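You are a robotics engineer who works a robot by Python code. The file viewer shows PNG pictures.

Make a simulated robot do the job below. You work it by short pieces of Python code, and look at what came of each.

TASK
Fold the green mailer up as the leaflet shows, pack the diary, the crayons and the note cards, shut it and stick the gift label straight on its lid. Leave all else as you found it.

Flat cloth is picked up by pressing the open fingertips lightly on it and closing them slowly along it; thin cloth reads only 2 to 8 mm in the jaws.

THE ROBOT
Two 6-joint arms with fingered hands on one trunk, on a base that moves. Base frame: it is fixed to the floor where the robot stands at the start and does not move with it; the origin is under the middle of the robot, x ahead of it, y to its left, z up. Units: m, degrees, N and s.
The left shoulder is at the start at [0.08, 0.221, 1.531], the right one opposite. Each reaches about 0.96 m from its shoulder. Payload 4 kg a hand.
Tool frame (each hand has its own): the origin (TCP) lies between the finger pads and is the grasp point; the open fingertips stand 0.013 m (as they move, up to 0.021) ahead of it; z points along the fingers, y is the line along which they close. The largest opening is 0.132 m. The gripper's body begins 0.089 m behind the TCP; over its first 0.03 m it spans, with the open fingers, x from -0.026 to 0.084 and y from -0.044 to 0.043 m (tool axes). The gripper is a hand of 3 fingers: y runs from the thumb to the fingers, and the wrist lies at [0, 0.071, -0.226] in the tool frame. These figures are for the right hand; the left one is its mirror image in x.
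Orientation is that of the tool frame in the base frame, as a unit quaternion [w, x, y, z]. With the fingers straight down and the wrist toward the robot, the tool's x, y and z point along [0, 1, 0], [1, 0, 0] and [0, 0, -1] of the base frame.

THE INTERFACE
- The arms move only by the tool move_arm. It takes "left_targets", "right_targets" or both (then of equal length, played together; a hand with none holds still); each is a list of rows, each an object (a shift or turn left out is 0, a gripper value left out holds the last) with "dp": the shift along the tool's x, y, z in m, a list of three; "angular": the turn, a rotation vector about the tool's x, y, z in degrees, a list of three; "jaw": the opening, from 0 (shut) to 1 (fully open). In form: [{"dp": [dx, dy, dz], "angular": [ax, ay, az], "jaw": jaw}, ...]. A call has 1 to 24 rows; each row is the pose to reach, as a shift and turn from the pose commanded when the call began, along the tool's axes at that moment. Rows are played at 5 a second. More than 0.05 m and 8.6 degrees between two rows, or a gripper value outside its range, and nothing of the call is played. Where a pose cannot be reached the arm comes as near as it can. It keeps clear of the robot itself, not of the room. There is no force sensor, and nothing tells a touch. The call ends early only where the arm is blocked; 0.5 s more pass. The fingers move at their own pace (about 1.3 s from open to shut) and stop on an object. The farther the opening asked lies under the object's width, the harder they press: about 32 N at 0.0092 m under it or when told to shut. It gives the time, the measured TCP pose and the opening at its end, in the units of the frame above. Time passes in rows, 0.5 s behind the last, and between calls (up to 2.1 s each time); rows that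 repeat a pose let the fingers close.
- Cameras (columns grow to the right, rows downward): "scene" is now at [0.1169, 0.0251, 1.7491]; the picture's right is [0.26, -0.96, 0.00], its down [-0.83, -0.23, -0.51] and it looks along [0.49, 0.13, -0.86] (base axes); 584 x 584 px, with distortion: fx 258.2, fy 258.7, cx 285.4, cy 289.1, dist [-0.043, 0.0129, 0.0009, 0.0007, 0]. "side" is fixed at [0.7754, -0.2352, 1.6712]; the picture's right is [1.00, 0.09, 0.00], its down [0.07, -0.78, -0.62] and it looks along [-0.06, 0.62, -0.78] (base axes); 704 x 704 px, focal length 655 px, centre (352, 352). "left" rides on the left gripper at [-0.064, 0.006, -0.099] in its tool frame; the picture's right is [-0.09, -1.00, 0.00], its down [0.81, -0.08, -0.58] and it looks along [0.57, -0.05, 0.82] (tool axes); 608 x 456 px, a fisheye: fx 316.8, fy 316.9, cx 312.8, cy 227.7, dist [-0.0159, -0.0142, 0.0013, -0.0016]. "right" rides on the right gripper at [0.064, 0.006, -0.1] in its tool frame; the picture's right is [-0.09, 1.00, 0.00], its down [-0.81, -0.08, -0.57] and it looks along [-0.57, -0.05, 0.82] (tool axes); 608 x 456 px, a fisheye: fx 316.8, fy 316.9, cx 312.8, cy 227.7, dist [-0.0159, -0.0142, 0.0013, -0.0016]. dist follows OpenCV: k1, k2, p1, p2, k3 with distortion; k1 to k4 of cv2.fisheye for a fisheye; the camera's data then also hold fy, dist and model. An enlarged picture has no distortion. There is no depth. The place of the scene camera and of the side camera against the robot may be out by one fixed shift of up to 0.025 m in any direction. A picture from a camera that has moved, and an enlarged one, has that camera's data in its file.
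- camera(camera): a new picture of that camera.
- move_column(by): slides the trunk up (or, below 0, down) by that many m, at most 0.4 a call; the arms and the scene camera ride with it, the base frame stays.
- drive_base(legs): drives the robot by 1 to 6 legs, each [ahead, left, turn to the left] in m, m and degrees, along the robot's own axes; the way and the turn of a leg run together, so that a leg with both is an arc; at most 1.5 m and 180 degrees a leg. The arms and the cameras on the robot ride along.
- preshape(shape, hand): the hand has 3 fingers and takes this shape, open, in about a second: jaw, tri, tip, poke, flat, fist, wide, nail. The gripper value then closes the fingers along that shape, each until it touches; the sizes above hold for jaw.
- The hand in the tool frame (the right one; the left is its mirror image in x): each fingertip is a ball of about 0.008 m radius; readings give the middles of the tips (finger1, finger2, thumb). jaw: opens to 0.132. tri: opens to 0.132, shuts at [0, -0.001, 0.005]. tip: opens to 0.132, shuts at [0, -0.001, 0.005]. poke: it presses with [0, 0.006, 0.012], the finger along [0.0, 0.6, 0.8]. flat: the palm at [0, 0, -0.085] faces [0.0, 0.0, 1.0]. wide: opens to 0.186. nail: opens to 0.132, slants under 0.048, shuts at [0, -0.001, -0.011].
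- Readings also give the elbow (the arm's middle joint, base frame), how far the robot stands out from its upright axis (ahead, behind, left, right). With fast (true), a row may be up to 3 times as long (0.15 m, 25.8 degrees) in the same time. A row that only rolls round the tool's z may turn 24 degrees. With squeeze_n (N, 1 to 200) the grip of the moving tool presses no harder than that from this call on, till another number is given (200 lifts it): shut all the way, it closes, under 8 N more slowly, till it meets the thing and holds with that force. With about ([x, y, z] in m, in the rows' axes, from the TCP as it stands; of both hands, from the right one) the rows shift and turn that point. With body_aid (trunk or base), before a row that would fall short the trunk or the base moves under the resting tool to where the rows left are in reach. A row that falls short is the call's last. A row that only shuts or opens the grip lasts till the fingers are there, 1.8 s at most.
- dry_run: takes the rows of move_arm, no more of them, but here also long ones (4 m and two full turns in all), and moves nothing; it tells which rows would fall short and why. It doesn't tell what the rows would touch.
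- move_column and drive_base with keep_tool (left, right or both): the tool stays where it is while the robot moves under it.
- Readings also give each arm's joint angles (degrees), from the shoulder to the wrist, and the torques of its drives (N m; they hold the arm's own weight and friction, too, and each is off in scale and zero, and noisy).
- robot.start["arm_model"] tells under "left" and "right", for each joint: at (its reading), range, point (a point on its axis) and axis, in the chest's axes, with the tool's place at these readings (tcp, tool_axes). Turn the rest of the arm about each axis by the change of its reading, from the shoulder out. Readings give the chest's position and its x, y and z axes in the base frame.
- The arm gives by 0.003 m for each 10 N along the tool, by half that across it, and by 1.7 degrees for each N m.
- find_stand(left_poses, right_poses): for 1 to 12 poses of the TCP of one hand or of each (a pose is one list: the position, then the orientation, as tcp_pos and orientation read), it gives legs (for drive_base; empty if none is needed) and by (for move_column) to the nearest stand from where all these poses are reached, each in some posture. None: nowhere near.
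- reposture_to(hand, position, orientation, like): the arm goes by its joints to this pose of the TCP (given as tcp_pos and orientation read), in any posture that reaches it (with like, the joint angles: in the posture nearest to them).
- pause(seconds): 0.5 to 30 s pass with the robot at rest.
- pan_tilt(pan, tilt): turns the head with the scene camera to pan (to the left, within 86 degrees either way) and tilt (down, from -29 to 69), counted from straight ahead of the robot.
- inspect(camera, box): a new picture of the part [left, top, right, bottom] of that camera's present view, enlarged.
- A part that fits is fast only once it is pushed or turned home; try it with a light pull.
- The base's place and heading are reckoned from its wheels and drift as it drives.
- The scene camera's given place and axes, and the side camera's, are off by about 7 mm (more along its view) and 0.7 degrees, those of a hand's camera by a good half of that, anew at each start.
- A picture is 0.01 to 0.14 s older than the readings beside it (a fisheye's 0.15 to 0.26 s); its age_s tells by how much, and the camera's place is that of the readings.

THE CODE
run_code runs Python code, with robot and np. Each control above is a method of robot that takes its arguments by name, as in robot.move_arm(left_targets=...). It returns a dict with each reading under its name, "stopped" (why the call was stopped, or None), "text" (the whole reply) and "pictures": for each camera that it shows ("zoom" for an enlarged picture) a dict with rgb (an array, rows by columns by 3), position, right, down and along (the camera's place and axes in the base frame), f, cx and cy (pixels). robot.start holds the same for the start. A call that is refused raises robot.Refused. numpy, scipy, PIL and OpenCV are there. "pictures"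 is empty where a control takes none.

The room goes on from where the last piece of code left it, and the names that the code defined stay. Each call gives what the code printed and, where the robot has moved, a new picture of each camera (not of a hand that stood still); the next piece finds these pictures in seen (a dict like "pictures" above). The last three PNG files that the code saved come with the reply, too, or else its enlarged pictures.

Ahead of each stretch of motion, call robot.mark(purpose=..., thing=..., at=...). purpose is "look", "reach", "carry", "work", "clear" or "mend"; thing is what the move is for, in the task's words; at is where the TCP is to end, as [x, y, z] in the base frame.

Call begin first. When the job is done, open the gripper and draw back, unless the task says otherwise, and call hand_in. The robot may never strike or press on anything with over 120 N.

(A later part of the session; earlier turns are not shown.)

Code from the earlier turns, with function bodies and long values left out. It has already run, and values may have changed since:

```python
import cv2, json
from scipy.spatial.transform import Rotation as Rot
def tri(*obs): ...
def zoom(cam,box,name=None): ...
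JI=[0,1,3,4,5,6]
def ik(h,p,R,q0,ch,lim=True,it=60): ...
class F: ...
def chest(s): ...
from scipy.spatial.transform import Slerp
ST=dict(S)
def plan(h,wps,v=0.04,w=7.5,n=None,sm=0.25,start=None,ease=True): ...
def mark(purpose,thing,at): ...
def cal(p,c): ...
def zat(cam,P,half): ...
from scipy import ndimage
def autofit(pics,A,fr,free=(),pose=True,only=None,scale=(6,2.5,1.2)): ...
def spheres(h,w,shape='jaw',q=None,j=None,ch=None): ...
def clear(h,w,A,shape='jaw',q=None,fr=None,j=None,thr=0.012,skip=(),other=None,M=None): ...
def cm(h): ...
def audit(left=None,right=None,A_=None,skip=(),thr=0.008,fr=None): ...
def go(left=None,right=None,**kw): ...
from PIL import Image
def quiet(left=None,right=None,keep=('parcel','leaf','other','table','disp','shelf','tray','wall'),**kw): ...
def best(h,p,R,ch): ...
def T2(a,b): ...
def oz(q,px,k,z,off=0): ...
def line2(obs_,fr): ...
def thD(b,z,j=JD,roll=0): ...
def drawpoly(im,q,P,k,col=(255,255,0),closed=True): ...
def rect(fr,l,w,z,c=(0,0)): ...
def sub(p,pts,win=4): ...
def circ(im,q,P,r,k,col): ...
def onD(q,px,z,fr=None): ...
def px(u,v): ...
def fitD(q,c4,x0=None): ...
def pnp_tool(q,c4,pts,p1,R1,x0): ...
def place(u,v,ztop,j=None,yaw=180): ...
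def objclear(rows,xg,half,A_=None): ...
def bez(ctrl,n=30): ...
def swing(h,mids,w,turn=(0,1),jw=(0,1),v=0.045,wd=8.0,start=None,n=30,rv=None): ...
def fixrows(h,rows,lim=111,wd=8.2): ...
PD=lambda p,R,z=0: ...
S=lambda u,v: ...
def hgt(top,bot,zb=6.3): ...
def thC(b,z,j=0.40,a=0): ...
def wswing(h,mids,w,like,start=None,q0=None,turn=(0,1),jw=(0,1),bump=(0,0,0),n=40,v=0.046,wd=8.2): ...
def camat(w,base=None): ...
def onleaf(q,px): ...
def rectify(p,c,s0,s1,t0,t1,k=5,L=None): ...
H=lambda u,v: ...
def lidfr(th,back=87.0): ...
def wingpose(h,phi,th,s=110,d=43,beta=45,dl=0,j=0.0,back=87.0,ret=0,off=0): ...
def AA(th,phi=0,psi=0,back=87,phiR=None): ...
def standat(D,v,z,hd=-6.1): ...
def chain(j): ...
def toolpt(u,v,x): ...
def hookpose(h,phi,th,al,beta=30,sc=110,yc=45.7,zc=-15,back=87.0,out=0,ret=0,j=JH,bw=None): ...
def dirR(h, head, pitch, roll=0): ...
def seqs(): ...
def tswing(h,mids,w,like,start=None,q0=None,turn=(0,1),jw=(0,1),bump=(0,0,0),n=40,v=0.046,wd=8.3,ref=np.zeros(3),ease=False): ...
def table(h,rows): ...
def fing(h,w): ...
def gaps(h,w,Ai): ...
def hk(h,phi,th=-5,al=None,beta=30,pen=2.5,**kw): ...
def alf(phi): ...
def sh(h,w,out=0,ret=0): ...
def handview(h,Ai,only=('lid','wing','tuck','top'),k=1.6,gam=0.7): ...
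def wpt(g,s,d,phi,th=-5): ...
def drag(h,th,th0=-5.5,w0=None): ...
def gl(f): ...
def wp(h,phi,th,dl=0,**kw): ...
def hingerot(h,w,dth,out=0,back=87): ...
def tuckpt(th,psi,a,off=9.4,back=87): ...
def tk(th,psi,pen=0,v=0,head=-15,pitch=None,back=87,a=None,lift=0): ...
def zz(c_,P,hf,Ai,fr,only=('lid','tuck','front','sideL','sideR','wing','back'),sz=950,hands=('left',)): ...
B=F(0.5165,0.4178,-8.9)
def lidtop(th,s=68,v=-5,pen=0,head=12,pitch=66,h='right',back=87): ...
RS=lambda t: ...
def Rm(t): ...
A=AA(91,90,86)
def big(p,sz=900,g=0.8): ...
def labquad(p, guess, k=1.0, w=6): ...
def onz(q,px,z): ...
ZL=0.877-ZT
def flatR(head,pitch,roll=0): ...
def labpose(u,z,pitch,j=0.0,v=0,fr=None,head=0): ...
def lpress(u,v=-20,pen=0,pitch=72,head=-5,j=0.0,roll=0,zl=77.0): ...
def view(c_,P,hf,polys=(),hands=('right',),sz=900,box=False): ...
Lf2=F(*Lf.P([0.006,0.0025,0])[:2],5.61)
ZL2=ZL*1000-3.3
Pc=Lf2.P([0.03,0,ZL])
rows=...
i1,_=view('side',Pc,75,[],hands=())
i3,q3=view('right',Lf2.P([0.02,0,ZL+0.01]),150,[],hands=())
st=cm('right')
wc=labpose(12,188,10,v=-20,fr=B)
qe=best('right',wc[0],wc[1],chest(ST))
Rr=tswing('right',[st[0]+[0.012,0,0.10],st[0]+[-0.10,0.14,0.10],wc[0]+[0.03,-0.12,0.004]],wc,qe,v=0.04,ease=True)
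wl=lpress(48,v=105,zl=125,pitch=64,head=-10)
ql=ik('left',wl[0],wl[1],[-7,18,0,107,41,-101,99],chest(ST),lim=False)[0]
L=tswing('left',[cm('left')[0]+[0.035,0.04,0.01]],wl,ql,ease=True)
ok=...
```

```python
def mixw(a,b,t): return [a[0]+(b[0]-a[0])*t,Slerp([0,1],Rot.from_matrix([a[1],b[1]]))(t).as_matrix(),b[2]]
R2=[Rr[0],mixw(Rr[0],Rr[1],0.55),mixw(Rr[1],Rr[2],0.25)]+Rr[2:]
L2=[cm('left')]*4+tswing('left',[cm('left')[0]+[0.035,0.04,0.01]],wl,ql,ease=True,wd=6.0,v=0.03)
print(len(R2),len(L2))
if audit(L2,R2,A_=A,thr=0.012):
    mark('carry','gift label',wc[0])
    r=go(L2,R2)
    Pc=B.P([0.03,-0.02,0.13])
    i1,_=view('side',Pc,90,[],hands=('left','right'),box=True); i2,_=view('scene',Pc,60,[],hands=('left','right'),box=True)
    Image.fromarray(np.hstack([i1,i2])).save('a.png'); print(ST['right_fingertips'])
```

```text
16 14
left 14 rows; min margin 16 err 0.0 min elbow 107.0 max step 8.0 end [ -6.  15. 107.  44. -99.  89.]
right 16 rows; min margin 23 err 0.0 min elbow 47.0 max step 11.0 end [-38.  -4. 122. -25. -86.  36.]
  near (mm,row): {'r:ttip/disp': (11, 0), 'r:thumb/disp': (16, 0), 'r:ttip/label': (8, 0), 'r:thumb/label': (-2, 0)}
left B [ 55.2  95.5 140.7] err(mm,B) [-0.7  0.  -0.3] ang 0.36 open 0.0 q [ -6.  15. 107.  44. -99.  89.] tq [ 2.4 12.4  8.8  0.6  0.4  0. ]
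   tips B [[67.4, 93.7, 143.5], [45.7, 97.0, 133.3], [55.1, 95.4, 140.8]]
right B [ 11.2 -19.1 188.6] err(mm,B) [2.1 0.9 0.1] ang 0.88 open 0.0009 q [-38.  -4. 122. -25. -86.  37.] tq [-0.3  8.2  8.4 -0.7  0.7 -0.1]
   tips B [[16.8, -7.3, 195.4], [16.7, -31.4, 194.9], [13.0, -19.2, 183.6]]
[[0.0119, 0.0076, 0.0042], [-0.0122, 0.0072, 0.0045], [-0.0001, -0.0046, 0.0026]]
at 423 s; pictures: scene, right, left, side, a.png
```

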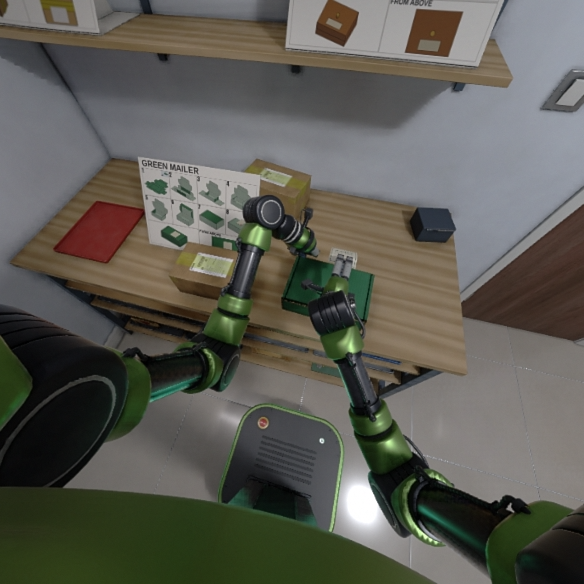

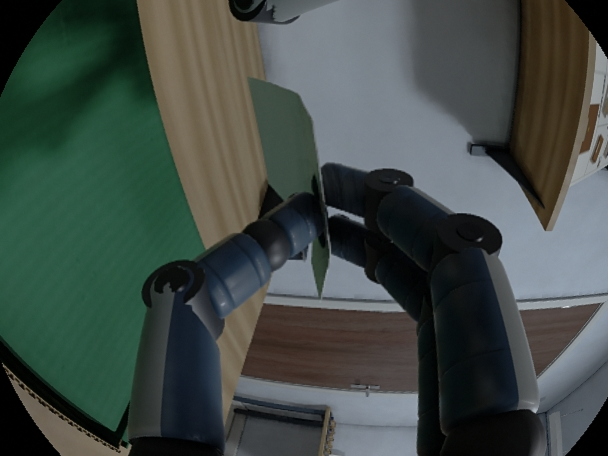

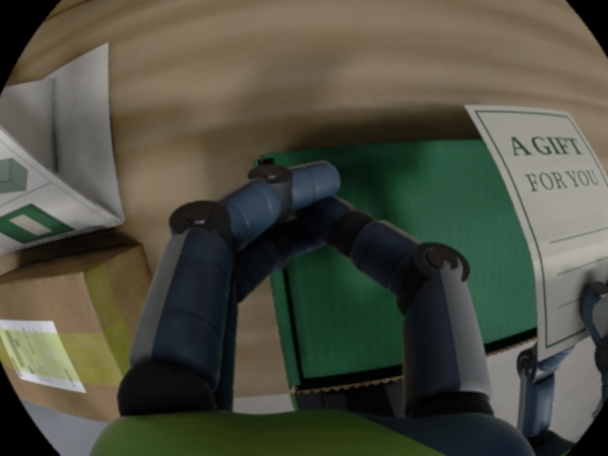

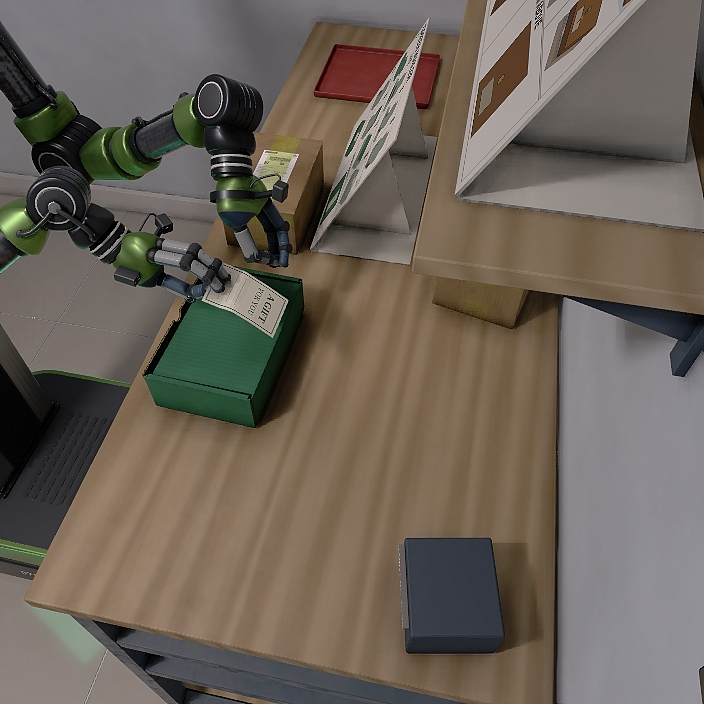

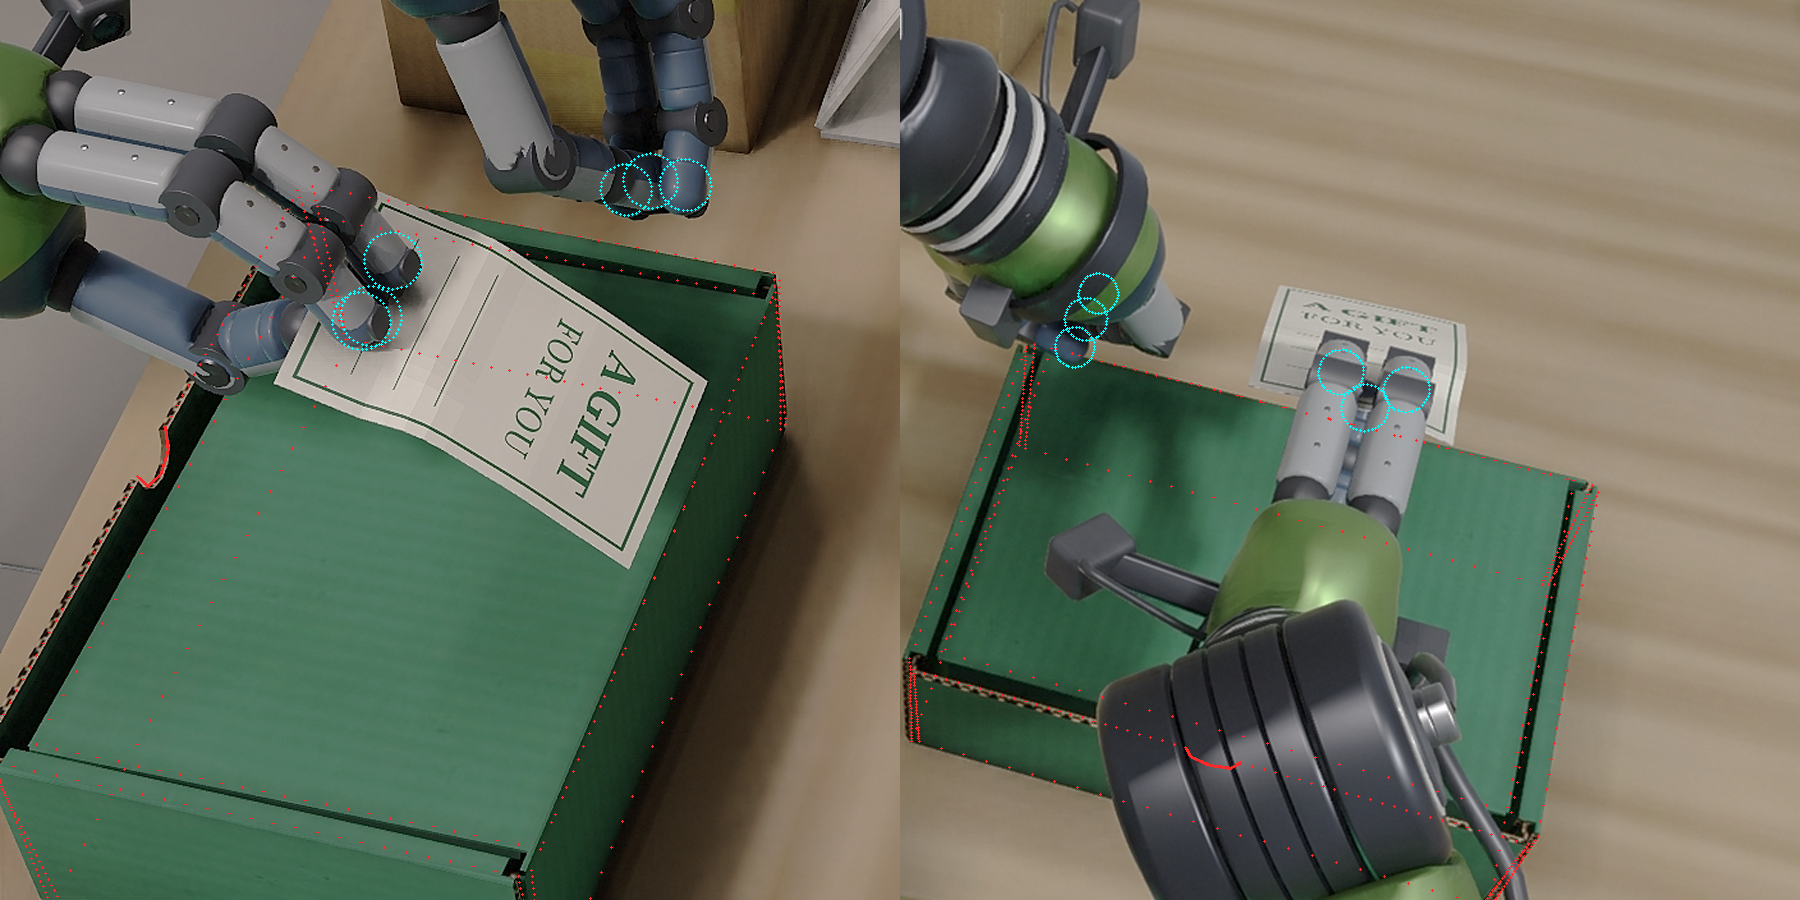

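```python
pS=zat('side',B.P([0.05,-0.02,0.17]),55); pC=zat('scene',B.P([0.05,-0.02,0.17]),28)
pL=zoom('left',[420,80,608,400]); pR=zoom('right',[200,50,400,320])
Image.fromarray(np.hstack([big(pS,900),big(pC,900)])).save('a.png')
a_=big(pL,int(900*pL['rgb'].shape[1]/pL['rgb'].shape[0]),0.7); b_=big(pR,int(900*pR['rgb'].shape[1]/pR['rgb'].shape[0]),0.6); hh=min(len(a_),len(b_))
Image.fromarray(np.hstack([a_[:hh],b_[:hh]])).save('b.png'); print(pS['rgb'].shape,pC['rgb'].shape,pL['rgb'].shape,pR['rgb'].shape,a_.shape,b_.shape)
pB=zat('side',B.P([0,0,0.05]),105); pB2=zat('scene',B.P([0,0,0.05]),55)
```

```text
(704, 704, 3) (584, 584, 3) (608, 608, 3) (608, 608, 3) (900, 900, 3) (900, 900, 3)
at 423 s; pictures: a.png, b.png
```

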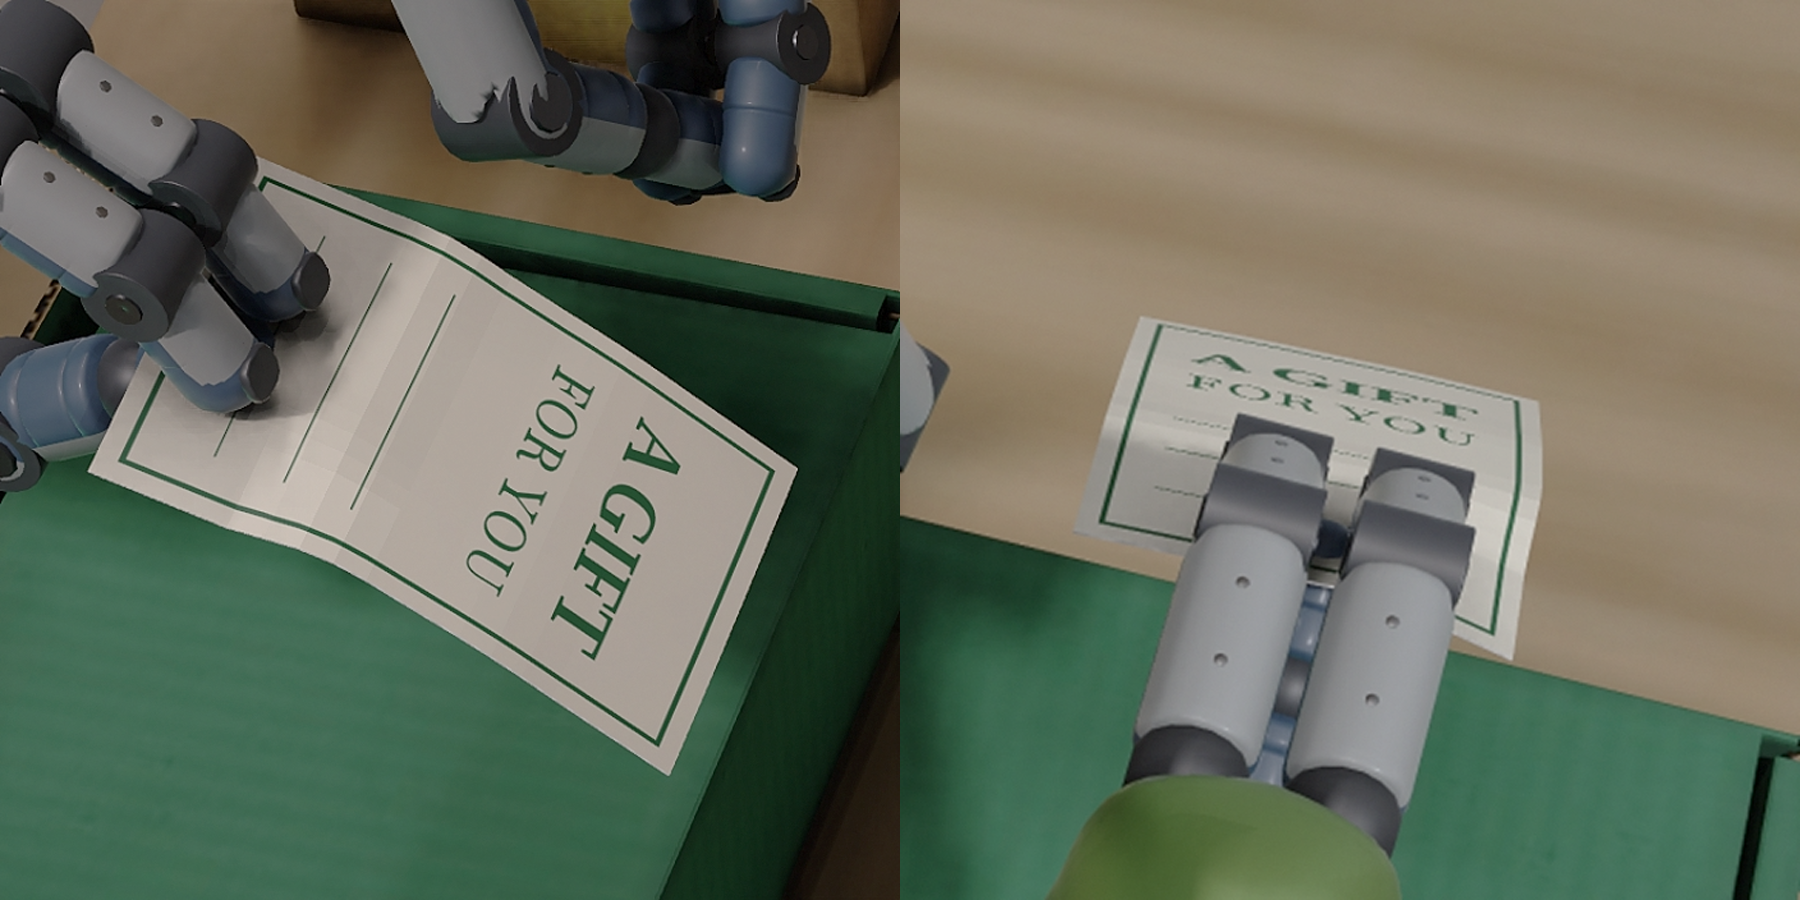

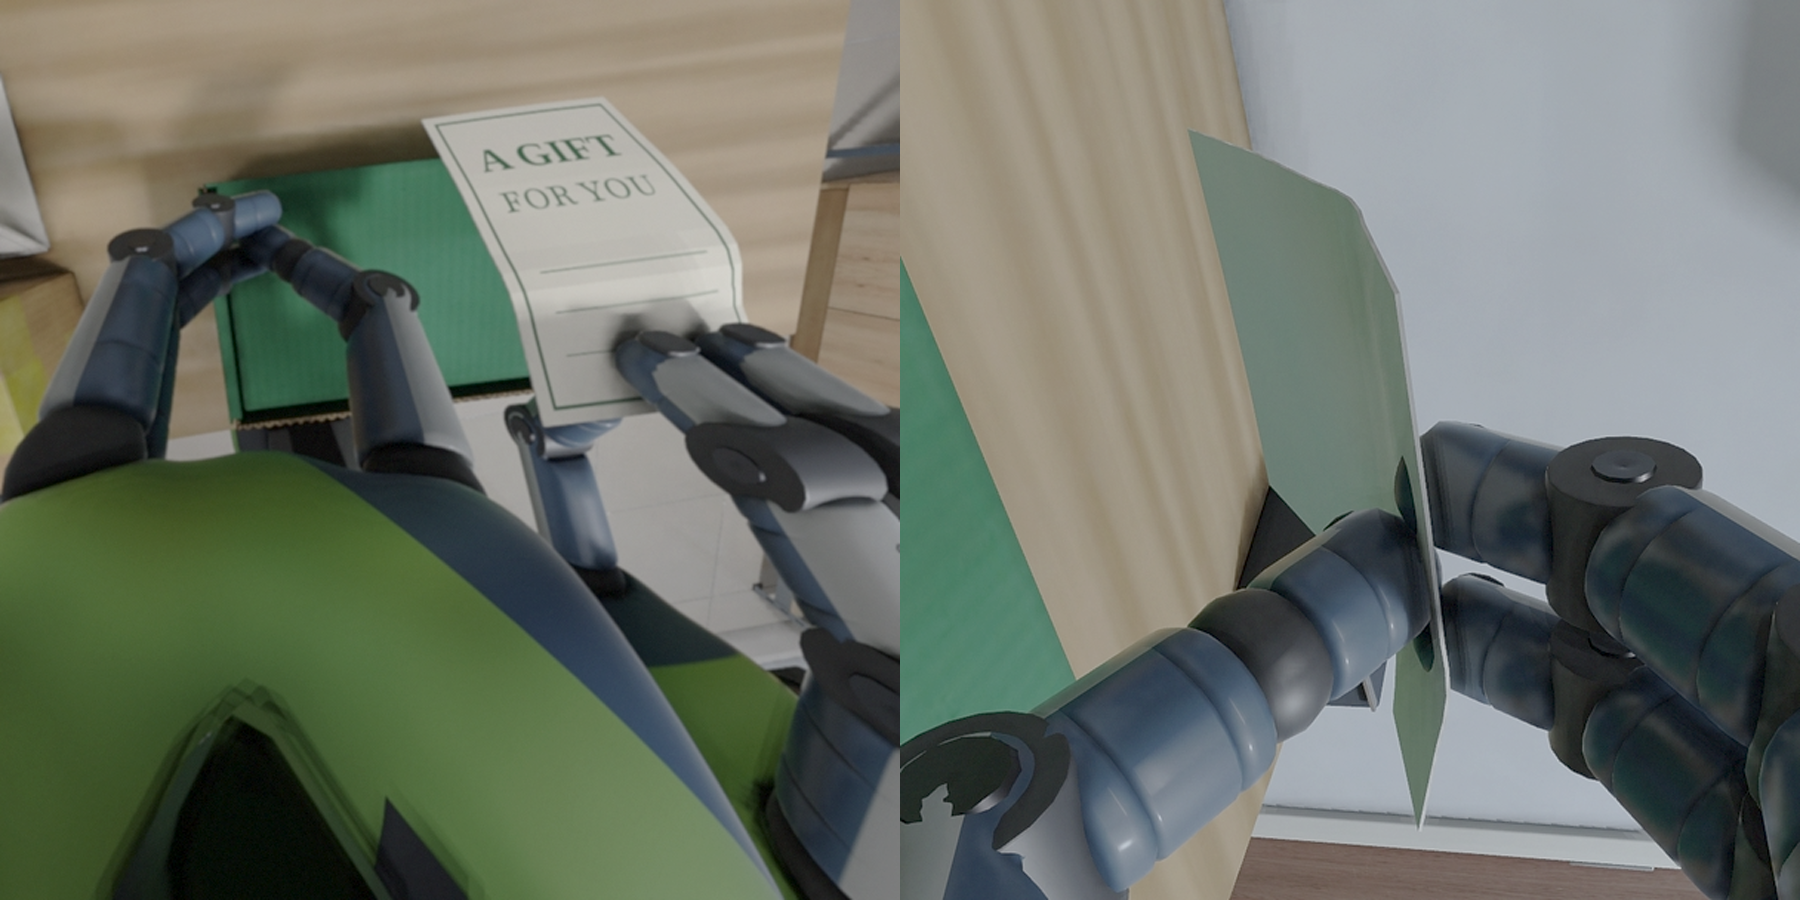

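```python
def px(p,x,y,sz=900): k=p['rgb'].shape[1]/sz; return ((x+0.5)*k-0.5,(y+0.5)*k-0.5)
qS,qC,qL,qRr=cal(pS,'side'),cal(pC,'scene'),cal(pL,'left'),cal(pR,'right')
obs={'BL':dict(S=(798,467),C=(241,316),L=(421,119),R=(288,129)),'BR':dict(S=(669,775),C=(639,401),L=(604,97)),'FR':dict(S=(87,471),C=(613,659),R=(521,830)),'FL':dict(S=(258,156),C=(173,530),L=(542,427),R=(497,293))}
PP={'S':(pS,qS),'C':(pC,qC),'L':(pL,qL),'R':(pR,qRr)}
for n,o_ in obs.items():
    for use in ('SC','SL','SR','SCLR'):
        ob=[(PP[c][1],*px(PP[c][0],*o_[c])) for c in use if c in o_]
        if len(ob)>=2: X,e=tri(*ob); print(n,use,(B.inv(X)*1000).round(1),np.round(np.array(e)*1000,1))
Bs,_=autofit([(pB,'side')],A,B,only=('front','back','side','lid','top'),scale=(3,1.5,1))
Bc,_=autofit([(pB2,'scene')],A,B,only=('front','back','side','lid','top'),scale=(3,1.5,1))
Image.fromarray(big(pB,1400,0.7)).save('a.png')
```

```text
BL SC [ 98.   23.4 137.4] [1.8 1.8]
BL SL [ 97.3  22.6 136.1] [0.5 0.5]
BL SR [ 97.2  21.9 136.8] [0.1 0.1]
BL SCLR [ 97.8  23.  137.1] [1.3 2.3 0.4 1.1]
BR SC [ 99.3 -53.1 138.8] [2.3 2.3]
BR SL [ 98.6 -54.6 137.7] [0.6 0.6]
BR SCLR [ 99.1 -53.1 138.7] [2.2 2.4 0.2]
FR SC [-1.000e-01 -5.350e+01  1.901e+02] [2. 2.]
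FR SR [ -0.8 -53.7 188.8] [1.1 1.1]
FR SCLR [ -0.  -53.3 189.4] [2.1 2.  0.6]
FL SC [  1.4  22.4 193.3] [1.5 1.5]
FL SL [ -0.4  21.9 192.6] [0.9 0.9]
FL SR [  0.8  20.2 193.1] [0.6 0.6]
FL SCLR [  0.3  21.8 193.5] [1.  2.4 1.2 2. ]
fit [0.5149 0.4162 0.8012] -9.12 {} inl 0.57
fit [0.5173 0.4197 0.8012] -8.22 {} inl 0.47
at 423 s; pictures: a.png
```

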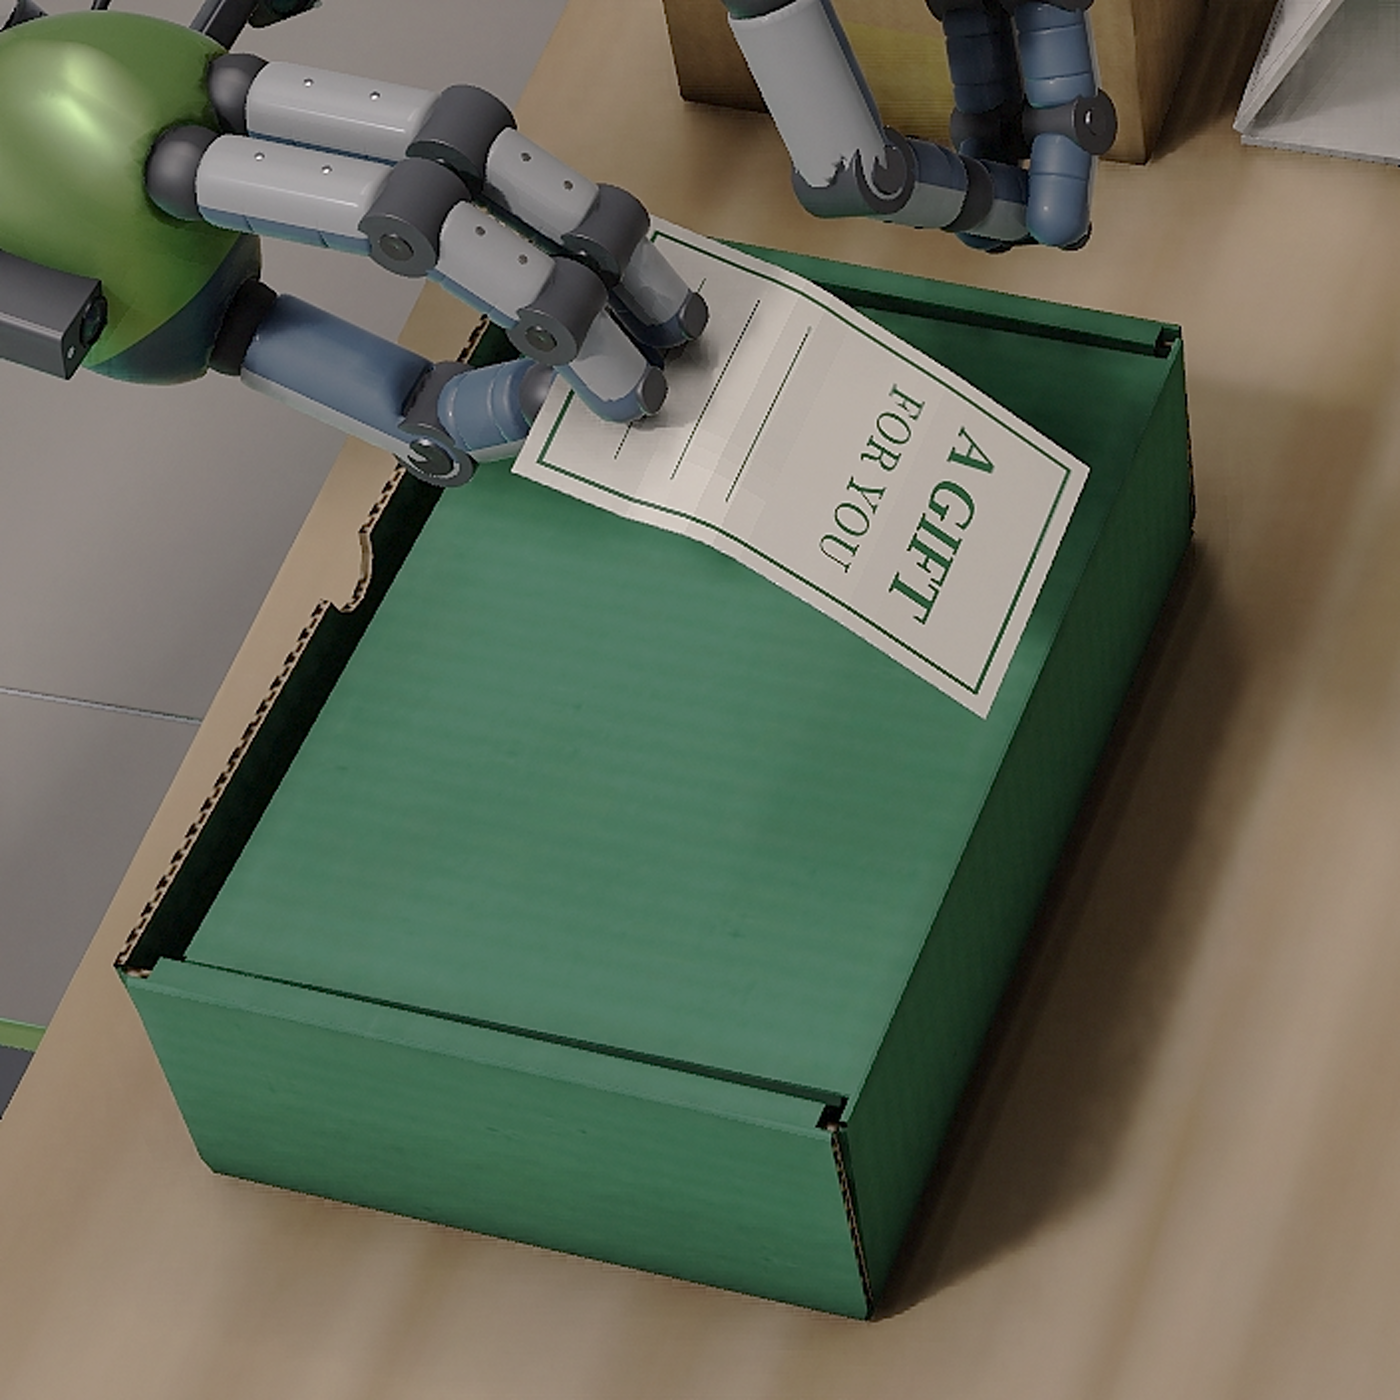

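```python
qB=cal(pB,'side')
def edge(p,a,b,sz=1400,w=5,n=40):
    g=cv2.GaussianBlur(p['rgb'].astype(np.float32).mean(2),(0,0),0.7); a=np.array(px(p,*a,sz)); b=np.array(px(p,*b,sz)); d=(b-a)/np.linalg.norm(b-a); nn=np.array([-d[1],d[0]]); s=np.linspace(-w,w,8*w+1)
    V=np.array([ndimage.map_coordinates(g,(a+(b-a)*t+s[:,None]*nn).T[::-1],order=1) for t in np.linspace(0,1,n)]); G=np.gradient(V,axis=1); m=G.mean(0); G*=np.sign(m[np.abs(m).argmax()]); pts=[]
    for t,dv in zip(np.linspace(0,1,n),G):
        i=dv.argmax(); lo,hi=max(0,i-5),i+6; ww=np.clip(dv[lo:hi],0,None)**2+1e-9; pts.append(a+(b-a)*t+nn*(s[lo:hi]@ww/ww.sum()))
    pts=np.array(pts,np.float32); vx,vy,x0,y0=cv2.fitLine(pts,cv2.DIST_HUBER,0,0.01,0.01).ravel(); v=np.array([vx,vy]); o=np.array([x0,y0])
    return o+v*((a-o)@v),o+v*((b-o)@v)
for n,a,b,z in(('lid back',(860,1066),(1150,400),78),('lid front',(195,940),(430,505),75.5),('lid right',(200,961),(835,1096),77),('lid left',(860,306),(1150,356),77.5),('base right',(230,1176),(860,1318),0),('left wall out',(740,242),(1150,321),78)):
    e=edge(pB,a,b,w=3); X=np.array([onD(qB,x,z,B) for x in e]); d=X[1]-X[0]; print(n,X.tolist(),round((np.degrees(np.arctan2(d[1],d[0]))+45)%90-45,2))
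```

```text
lid back [[83.0, -110.0, 78.0], [85.0, 97.8, 78.0]] -0.55
lid front [[-75.6, -112.5, 75.5], [-74.9, 22.7, 75.5]] -0.3
lid right [[-70.1, -120.0, 77.0], [79.2, -119.5, 77.0]] 0.19
lid left [[3.1, 111.4, 77.5], [79.0, 113.2, 77.5]] 1.36
base right [[-78.3, -127.2, -0.0], [78.8, -127.8, -0.0]] -0.22
left wall out [[-34.0, 125.1, 78.0], [75.5, 124.8, 78.0]] -0.16
at 423 s; pictures: none, as the robot has not moved
```

```python
B0=B; B=F(*B0.P([-0.0014,-0.0013,0])[:2],B0.a-0.3); print(B.o,B.a,(B.inv(cm('right')[0])*1000).round(1))
for pit in(10,15,20,25,30,35):
    out=[]
    for j in(0.03,0.10):
        for z in range(140,90,-1):
            w=labpose(-31,z,pit,j=j,v=-24,fr=B); d=clear('right',w,A,thr=0.004,j=j)
            if d: out.append((z,d)); break
    q=ik('right',w[0],w[1],ST['right_joint angles'],chest(ST),lim=False)[0]
    print(pit,out,q[JI].round())
wr=labpose(-30,116,26,v=-24,fr=B); qr=ik('right',wr[0],wr[1],ST['right_joint angles'],chest(ST),lim=False)[0]; oth=spheres('right',wr,'jaw',qr,0.03)
for pit,hd in((64,-10),(70,-10),(64,-30),(60,-45),(70,-45),(76,-20)):
    for u in(50,30,-52):
        w=lpress(u,pitch=pit,head=hd,zl=77.5); q=ik('left',w[0],w[1],ST['left_joint angles'],chest(ST),lim=False)[0]
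        print(pit,hd,u,q[JI].round(),clear('left',w,A,'jaw',q,j=0,thr=0.012,other=oth if u>0 else None))
```

```text
[0.51491573 0.41673225 0.8012    ] -9.200000000000001 [ 10.5 -18.6 188.5]
10 [(125, {'thumb/front': 3}), (128, {'thumb/front': 3})] [-44. -12. 119. -29. -79.  45.]
15 [(121, {'thumb/front': 4}), (123, {'thumb/front': 3})] [-42. -11. 120. -24. -84.  42.]
20 [(116, {'thumb/front': 4}), (118, {'thumb/front': 4})] [-41.  -9. 121. -20. -89.  40.]
25 [(110, {'thumb/front': 3}), (112, {'thumb/front': 3})] [-39.  -7. 121. -17. -94.  38.]
30 [(105, {'thumb/front': 4}), (106, {'thumb/front': 4})] [-37.  -5. 120. -13. -99.  37.]
35 [(99, {'thumb/front': 4}), (102, {'ttip/lid': 4})] [ -36.   -3.  119.  -10. -105.   35.]
64 -10 50 [-21.  15.  98.  37. -83.  94.] {'ttip/lid': 3, 'fing/lid': 7, 'ftip/lid': -2, 'palm/other': 8}
64 -10 30 [-22.  13. 102.  36. -84.  95.] {'ttip/lid': 3, 'fing/lid': 7, 'ftip/lid': -2, 'palm/other': -8, 'fing/other': 19, 'thumb/other': 19}
64 -10 -52 [-26.   2. 116.  34. -84. 100.] {'ttip/lid': 5, 'fing/lid': 9, 'ftip/lid': 0}
70 -10 50 [-21.  19.  94.  37. -88.  97.] {'ftip/back': 10, 'ttip/lid': 2, 'fing/lid': 7, 'ftip/lid': -2, 'palm/other': 20}
70 -10 30 [-22.  16.  98.  37. -88.  99.] {'ttip/lid': 2, 'fing/lid': 8, 'ftip/lid': -2, 'palm/other': 5}
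70 -10 -52 [-25.   5. 113.  35. -89. 104.] {'ttip/lid': 4, 'fing/lid': 9, 'ftip/lid': 0}
64 -30 50 [-18.  19.  93.  46. -96.  77.] {'ttip/lid': 3, 'fing/lid': 7, 'ftip/lid': -2, 'palm/other': 19, 'thumb/other': 24}
64 -30 30 [-18.  16.  97.  46. -97.  78.] {'ttip/lid': 4, 'fing/lid': 7, 'ftip/lid': -2, 'palm/other': 7, 'thumb/other': 5}
64 -30 -52 [-21.   5. 112.  45. -98.  83.] {'ttip/lid': 5, 'fing/lid': 9, 'ftip/lid': 0}
60 -45 50 [ -15.   20.   89.   51. -105.   62.] {'ttip/lid': 4, 'fing/lid': 7, 'ftip/lid': -2, 'palm/other': 15, 'thumb/other': 14}
60 -45 30 [ -16.   18.   94.   51. -105.   63.] {'ttip/lid': 4, 'fing/lid': 7, 'ftip/lid': -1, 'palm/other': 1, 'thumb/other': -4}
60 -45 -52 [ -18.    6.  109.   51. -106.   68.] {'ttip/lid': 6, 'fing/lid': 9, 'ftip/lid': 0}
70 -45 50 [ -17.   26.   83.   47. -110.   68.] {'ttip/lid': 2, 'fing/lid': 7, 'ftip/lid': -2, 'thumb/other': 21}
70 -45 30 [ -18.   23.   88.   47. -111.   70.] {'ttip/lid': 3, 'fing/lid': 8, 'ftip/lid': -2, 'palm/other': 16, 'thumb/other': 5}
70 -45 -52 [ -20.   11.  105.   48. -112.   76.] {'ttip/lid': 4, 'fing/lid': 9, 'ftip/lid': 0}
76 -20 50 [-20.  24.  87.  41. -98.  92.] {'ftip/back': 9, 'ttip/lid': 1, 'fing/lid': 8, 'ftip/lid': -2}
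76 -20 30 [-20.  21.  91.  41. -98.  94.] {'ttip/lid': 1, 'fing/lid': 8, 'ftip/lid': -2, 'palm/other': 17}
76 -20 -52 [ -23.   10.  107.   41. -100.   99.] {'ttip/lid': 3, 'fing/lid': 9, 'ftip/lid': 0}
at 423 s; pictures: none, as the robot has not moved
```

```python
rel=np.array([86.1,-50.8]); a=np.radians(-6); rel=np.array([[np.cos(a),-np.sin(a)],[np.sin(a),np.cos(a)]])@rel; print(rel)
wh=labpose(59.5-rel[0],84-rel[1],16,v=-23.2,fr=B,head=-0.6)
rows=plan('right',[wh],n=5); table('right',rows)
if audit(None,rows,A_=A,thr=0.012):
    mark('carry','gift label',wh[0])
    r=go(None,rows)
    Pm=B.P([0.02,-0.02,0.11]); pS=zat('side',Pm,55); pC=zat('scene',Pm,28); pL=zat('left',B.P([0.04,-0.02,0.10]),90); pR=zat('right',B.P([0.03,-0.0,0.10]),110)
    Image.fromarray(np.vstack([np.hstack([big(pS,900),big(pC,900)]),np.hstack([big(pL,900,0.7),big(pR,900,0.6)])])).save('a.png')
```

```text
[ 80.31828926 -59.52161297]
[  7. -19. 184.] [-39.  -5. 122. -25. -86.  36.] 79 0.0
[ -2. -20. 173.] [-39.  -6. 122. -25. -87.  37.] 78 0.0
[-11. -22. 160.] [-40.  -7. 122. -24. -88.  39.] 76 0.0
[-20. -23. 149.] [-41.  -8. 122. -23. -88.  40.] 75 0.0
[-24. -23. 144.] [-41.  -8. 122. -23. -88.  40.] 74 0.0
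right 5 rows; min margin 25 err 0.0 min elbow 122.0 max step 1.0 end [-41.  -8. 122. -23. -88.  40.]
  near (mm,row): {}
right B [-20.  -22.2 144.7] err(mm,B) [3.7 1.  0.4] ang 0.45 open 0.0009 q [-41.  -8. 121. -23. -88.  40.] tq [-0.9  6.3  8.3 -0.7  0.6  0. ]
   tips B [[-13.7, -10.4, 150.9], [-13.9, -34.5, 150.3], [-18.8, -22.3, 139.6]]
at 425 s; pictures: scene, right, side, a.png
```

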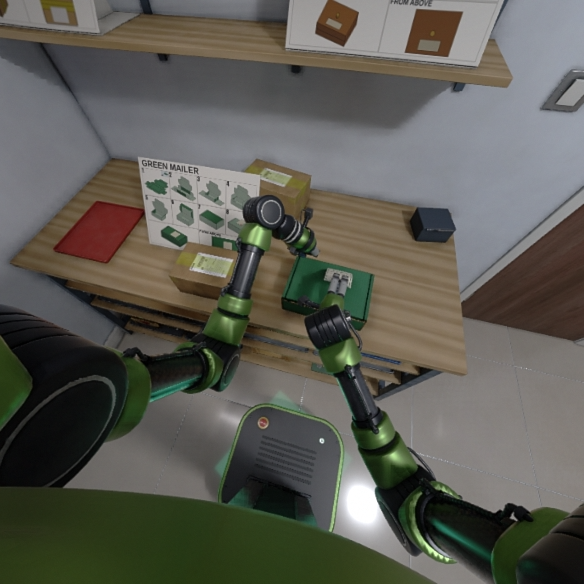

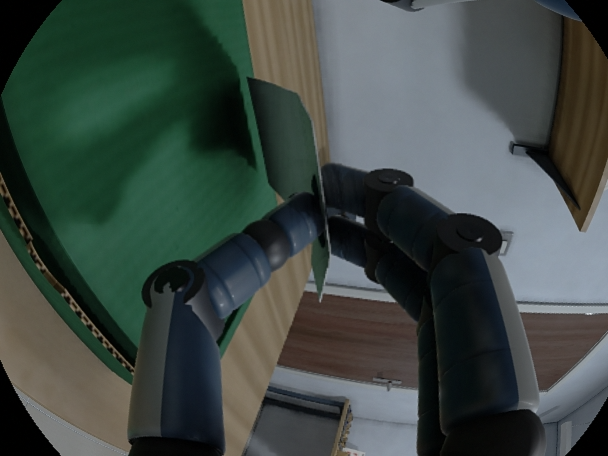

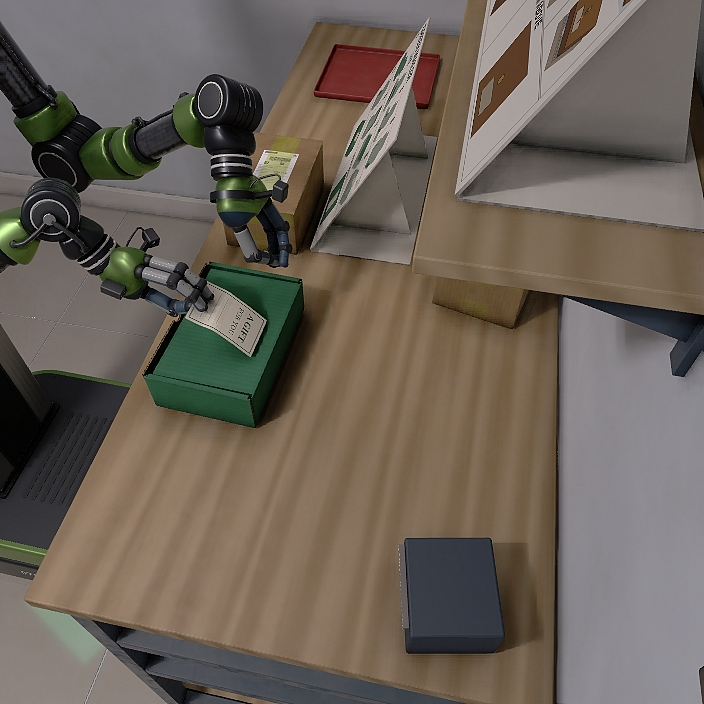

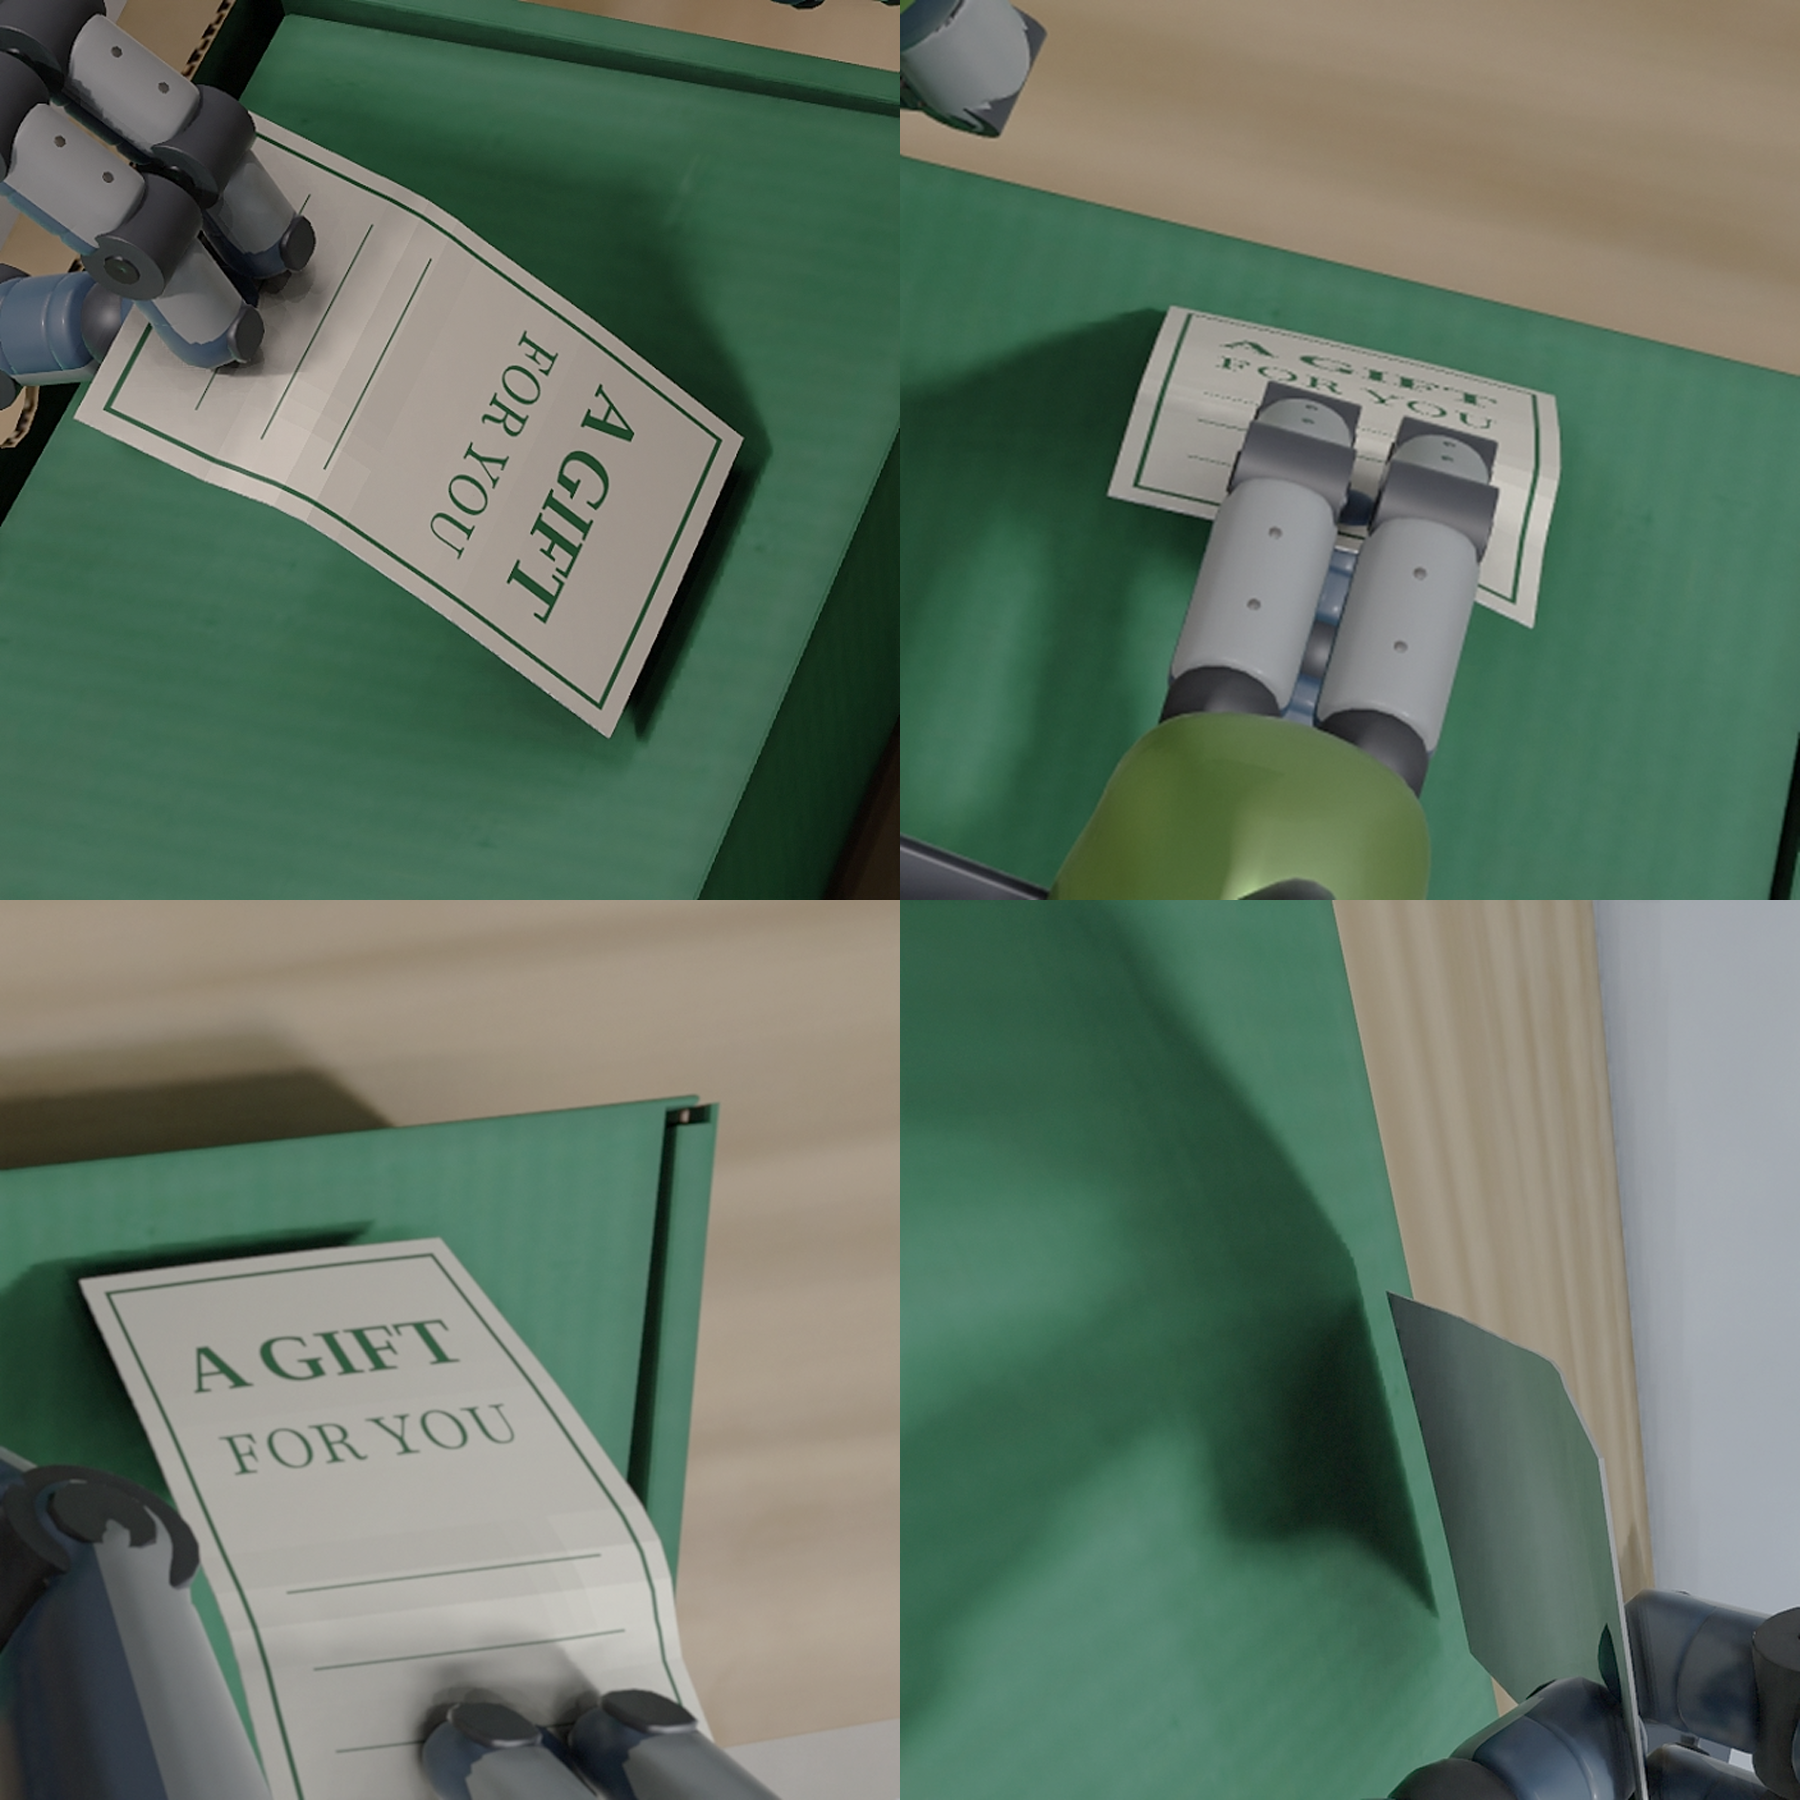

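```python
qS,qC,qL,qRr=cal(pS,'side'),cal(pC,'scene'),cal(pL,'left'),cal(pR,'right')
obs={'BL':dict(S=(743.5,437),C=(271,305),L=(78,380),R=(487,391)),'BR':dict(S=(610,738.5),C=(655,395),L=(440,337),R=(570,752)),'FR':dict(S=(74,417),C=(634,628)),'FL':dict(S=(245,109),C=(207,495),R=(703,559))}
PP={'S':(pS,qS),'C':(pC,qC),'L':(pL,qL),'R':(pR,qRr)}
for n,o_ in obs.items():
    for use in ('SC','SL','SR','SCLR'):
        ob=[(PP[c][1],*px(PP[c][0],*o_[c])) for c in use if c in o_]
        if len(ob)>=2: X,e=tri(*ob); print(n,use,(B.inv(X)*1000).round(1),np.round(np.array(e)*1000,1))
# the same lid edge in each camera, as a reference
for c,a,b in(('S',(700,890),(897,428)),('C',(5,157),(895,374)),('L',(5,270),(680,197))):
    p,q=PP[c]; e=edge(p,a,b,sz=900,w=4); X=np.array([onD(q,x,78,B) for x in e]); d=X[1]-X[0]; print(c,'back',X.tolist(),round((np.degrees(np.arctan2(d[1],d[0]))+45)%90-45,2))
    for z in(82,84,86):
        X=np.array([onD(q,px(p,*obs[n][c]),z,B) for n in('BL','BR')]); d=X[1]-X[0]; print('   ',z,X.tolist(),round((np.degrees(np.arctan2(d[1],d[0]))+45)%90-45,2),np.linalg.norm(d).round(1))
```

```text
BL SC [60.6 21.4 83.6] [1.8 1.8]
BL SL [61.3 19.6 83.6] [1.3 1.3]
BL SR [59.9 20.6 83.2] [0.7 0.7]
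BL SCLR [61.3 20.9 83.5] [1.9 2.  1.5 0.5]
BR SC [ 61.8 -55.   84.8] [2.2 2.2]
BR SL [ 62.6 -57.3  85.1] [1.6 1.6]
BR SR [ 61.2 -55.3  83.8] [1.3 1.3]
BR SCLR [ 62.7 -55.3  84.7] [2.6 2.1 1.9 1. ]
FR SC [-31.7 -55.  146.4] [1.6 1.6]
FR SCLR [-31.7 -55.  146.4] [1.6 1.6]
FL SC [-30.2  20.9 149.6] [1.4 1.4]
FL SR [-30.4  19.  150. ] [0. 0.]
FL SCLR [-30.3  20.2 150.1] [1.  2.  1.1]
S back [[86.2, -81.1, 78.0], [86.2, 33.7, 78.0]] 0.0
    82 [[59.3, 20.8, 82.0], [59.8, -55.3, 82.0]] 0.38 76.1
    84 [[60.1, 19.2, 84.0], [60.6, -56.7, 84.0]] 0.38 75.9
    86 [[60.9, 17.6, 86.0], [61.4, -58.1, 86.0]] 0.38 75.7
C back [[85.6, 83.1, 78.0], [88.2, -98.0, 78.0]] 0.82
    82 [[63.2, 22.8, 82.0], [65.6, -53.6, 82.0]] 1.8 76.4
    84 [[61.8, 22.8, 84.0], [64.1, -53.4, 84.0]] 1.73 76.2
    86 [[60.3, 22.7, 86.0], [62.7, -53.3, 86.0]] 1.81 76.0
L back [[87.0, 32.6, 78.0], [87.9, -114.9, 78.0]] 0.35
    82 [[62.4, 19.3, 82.0], [64.0, -59.4, 82.0]] 1.16 78.7
    84 [[62.5, 20.2, 84.0], [64.1, -57.7, 84.0]] 1.18 77.9
    86 [[62.6, 21.1, 86.0], [64.2, -55.9, 86.0]] 1.19 77.0
at 425 s; pictures: none, as the robot has not moved
```

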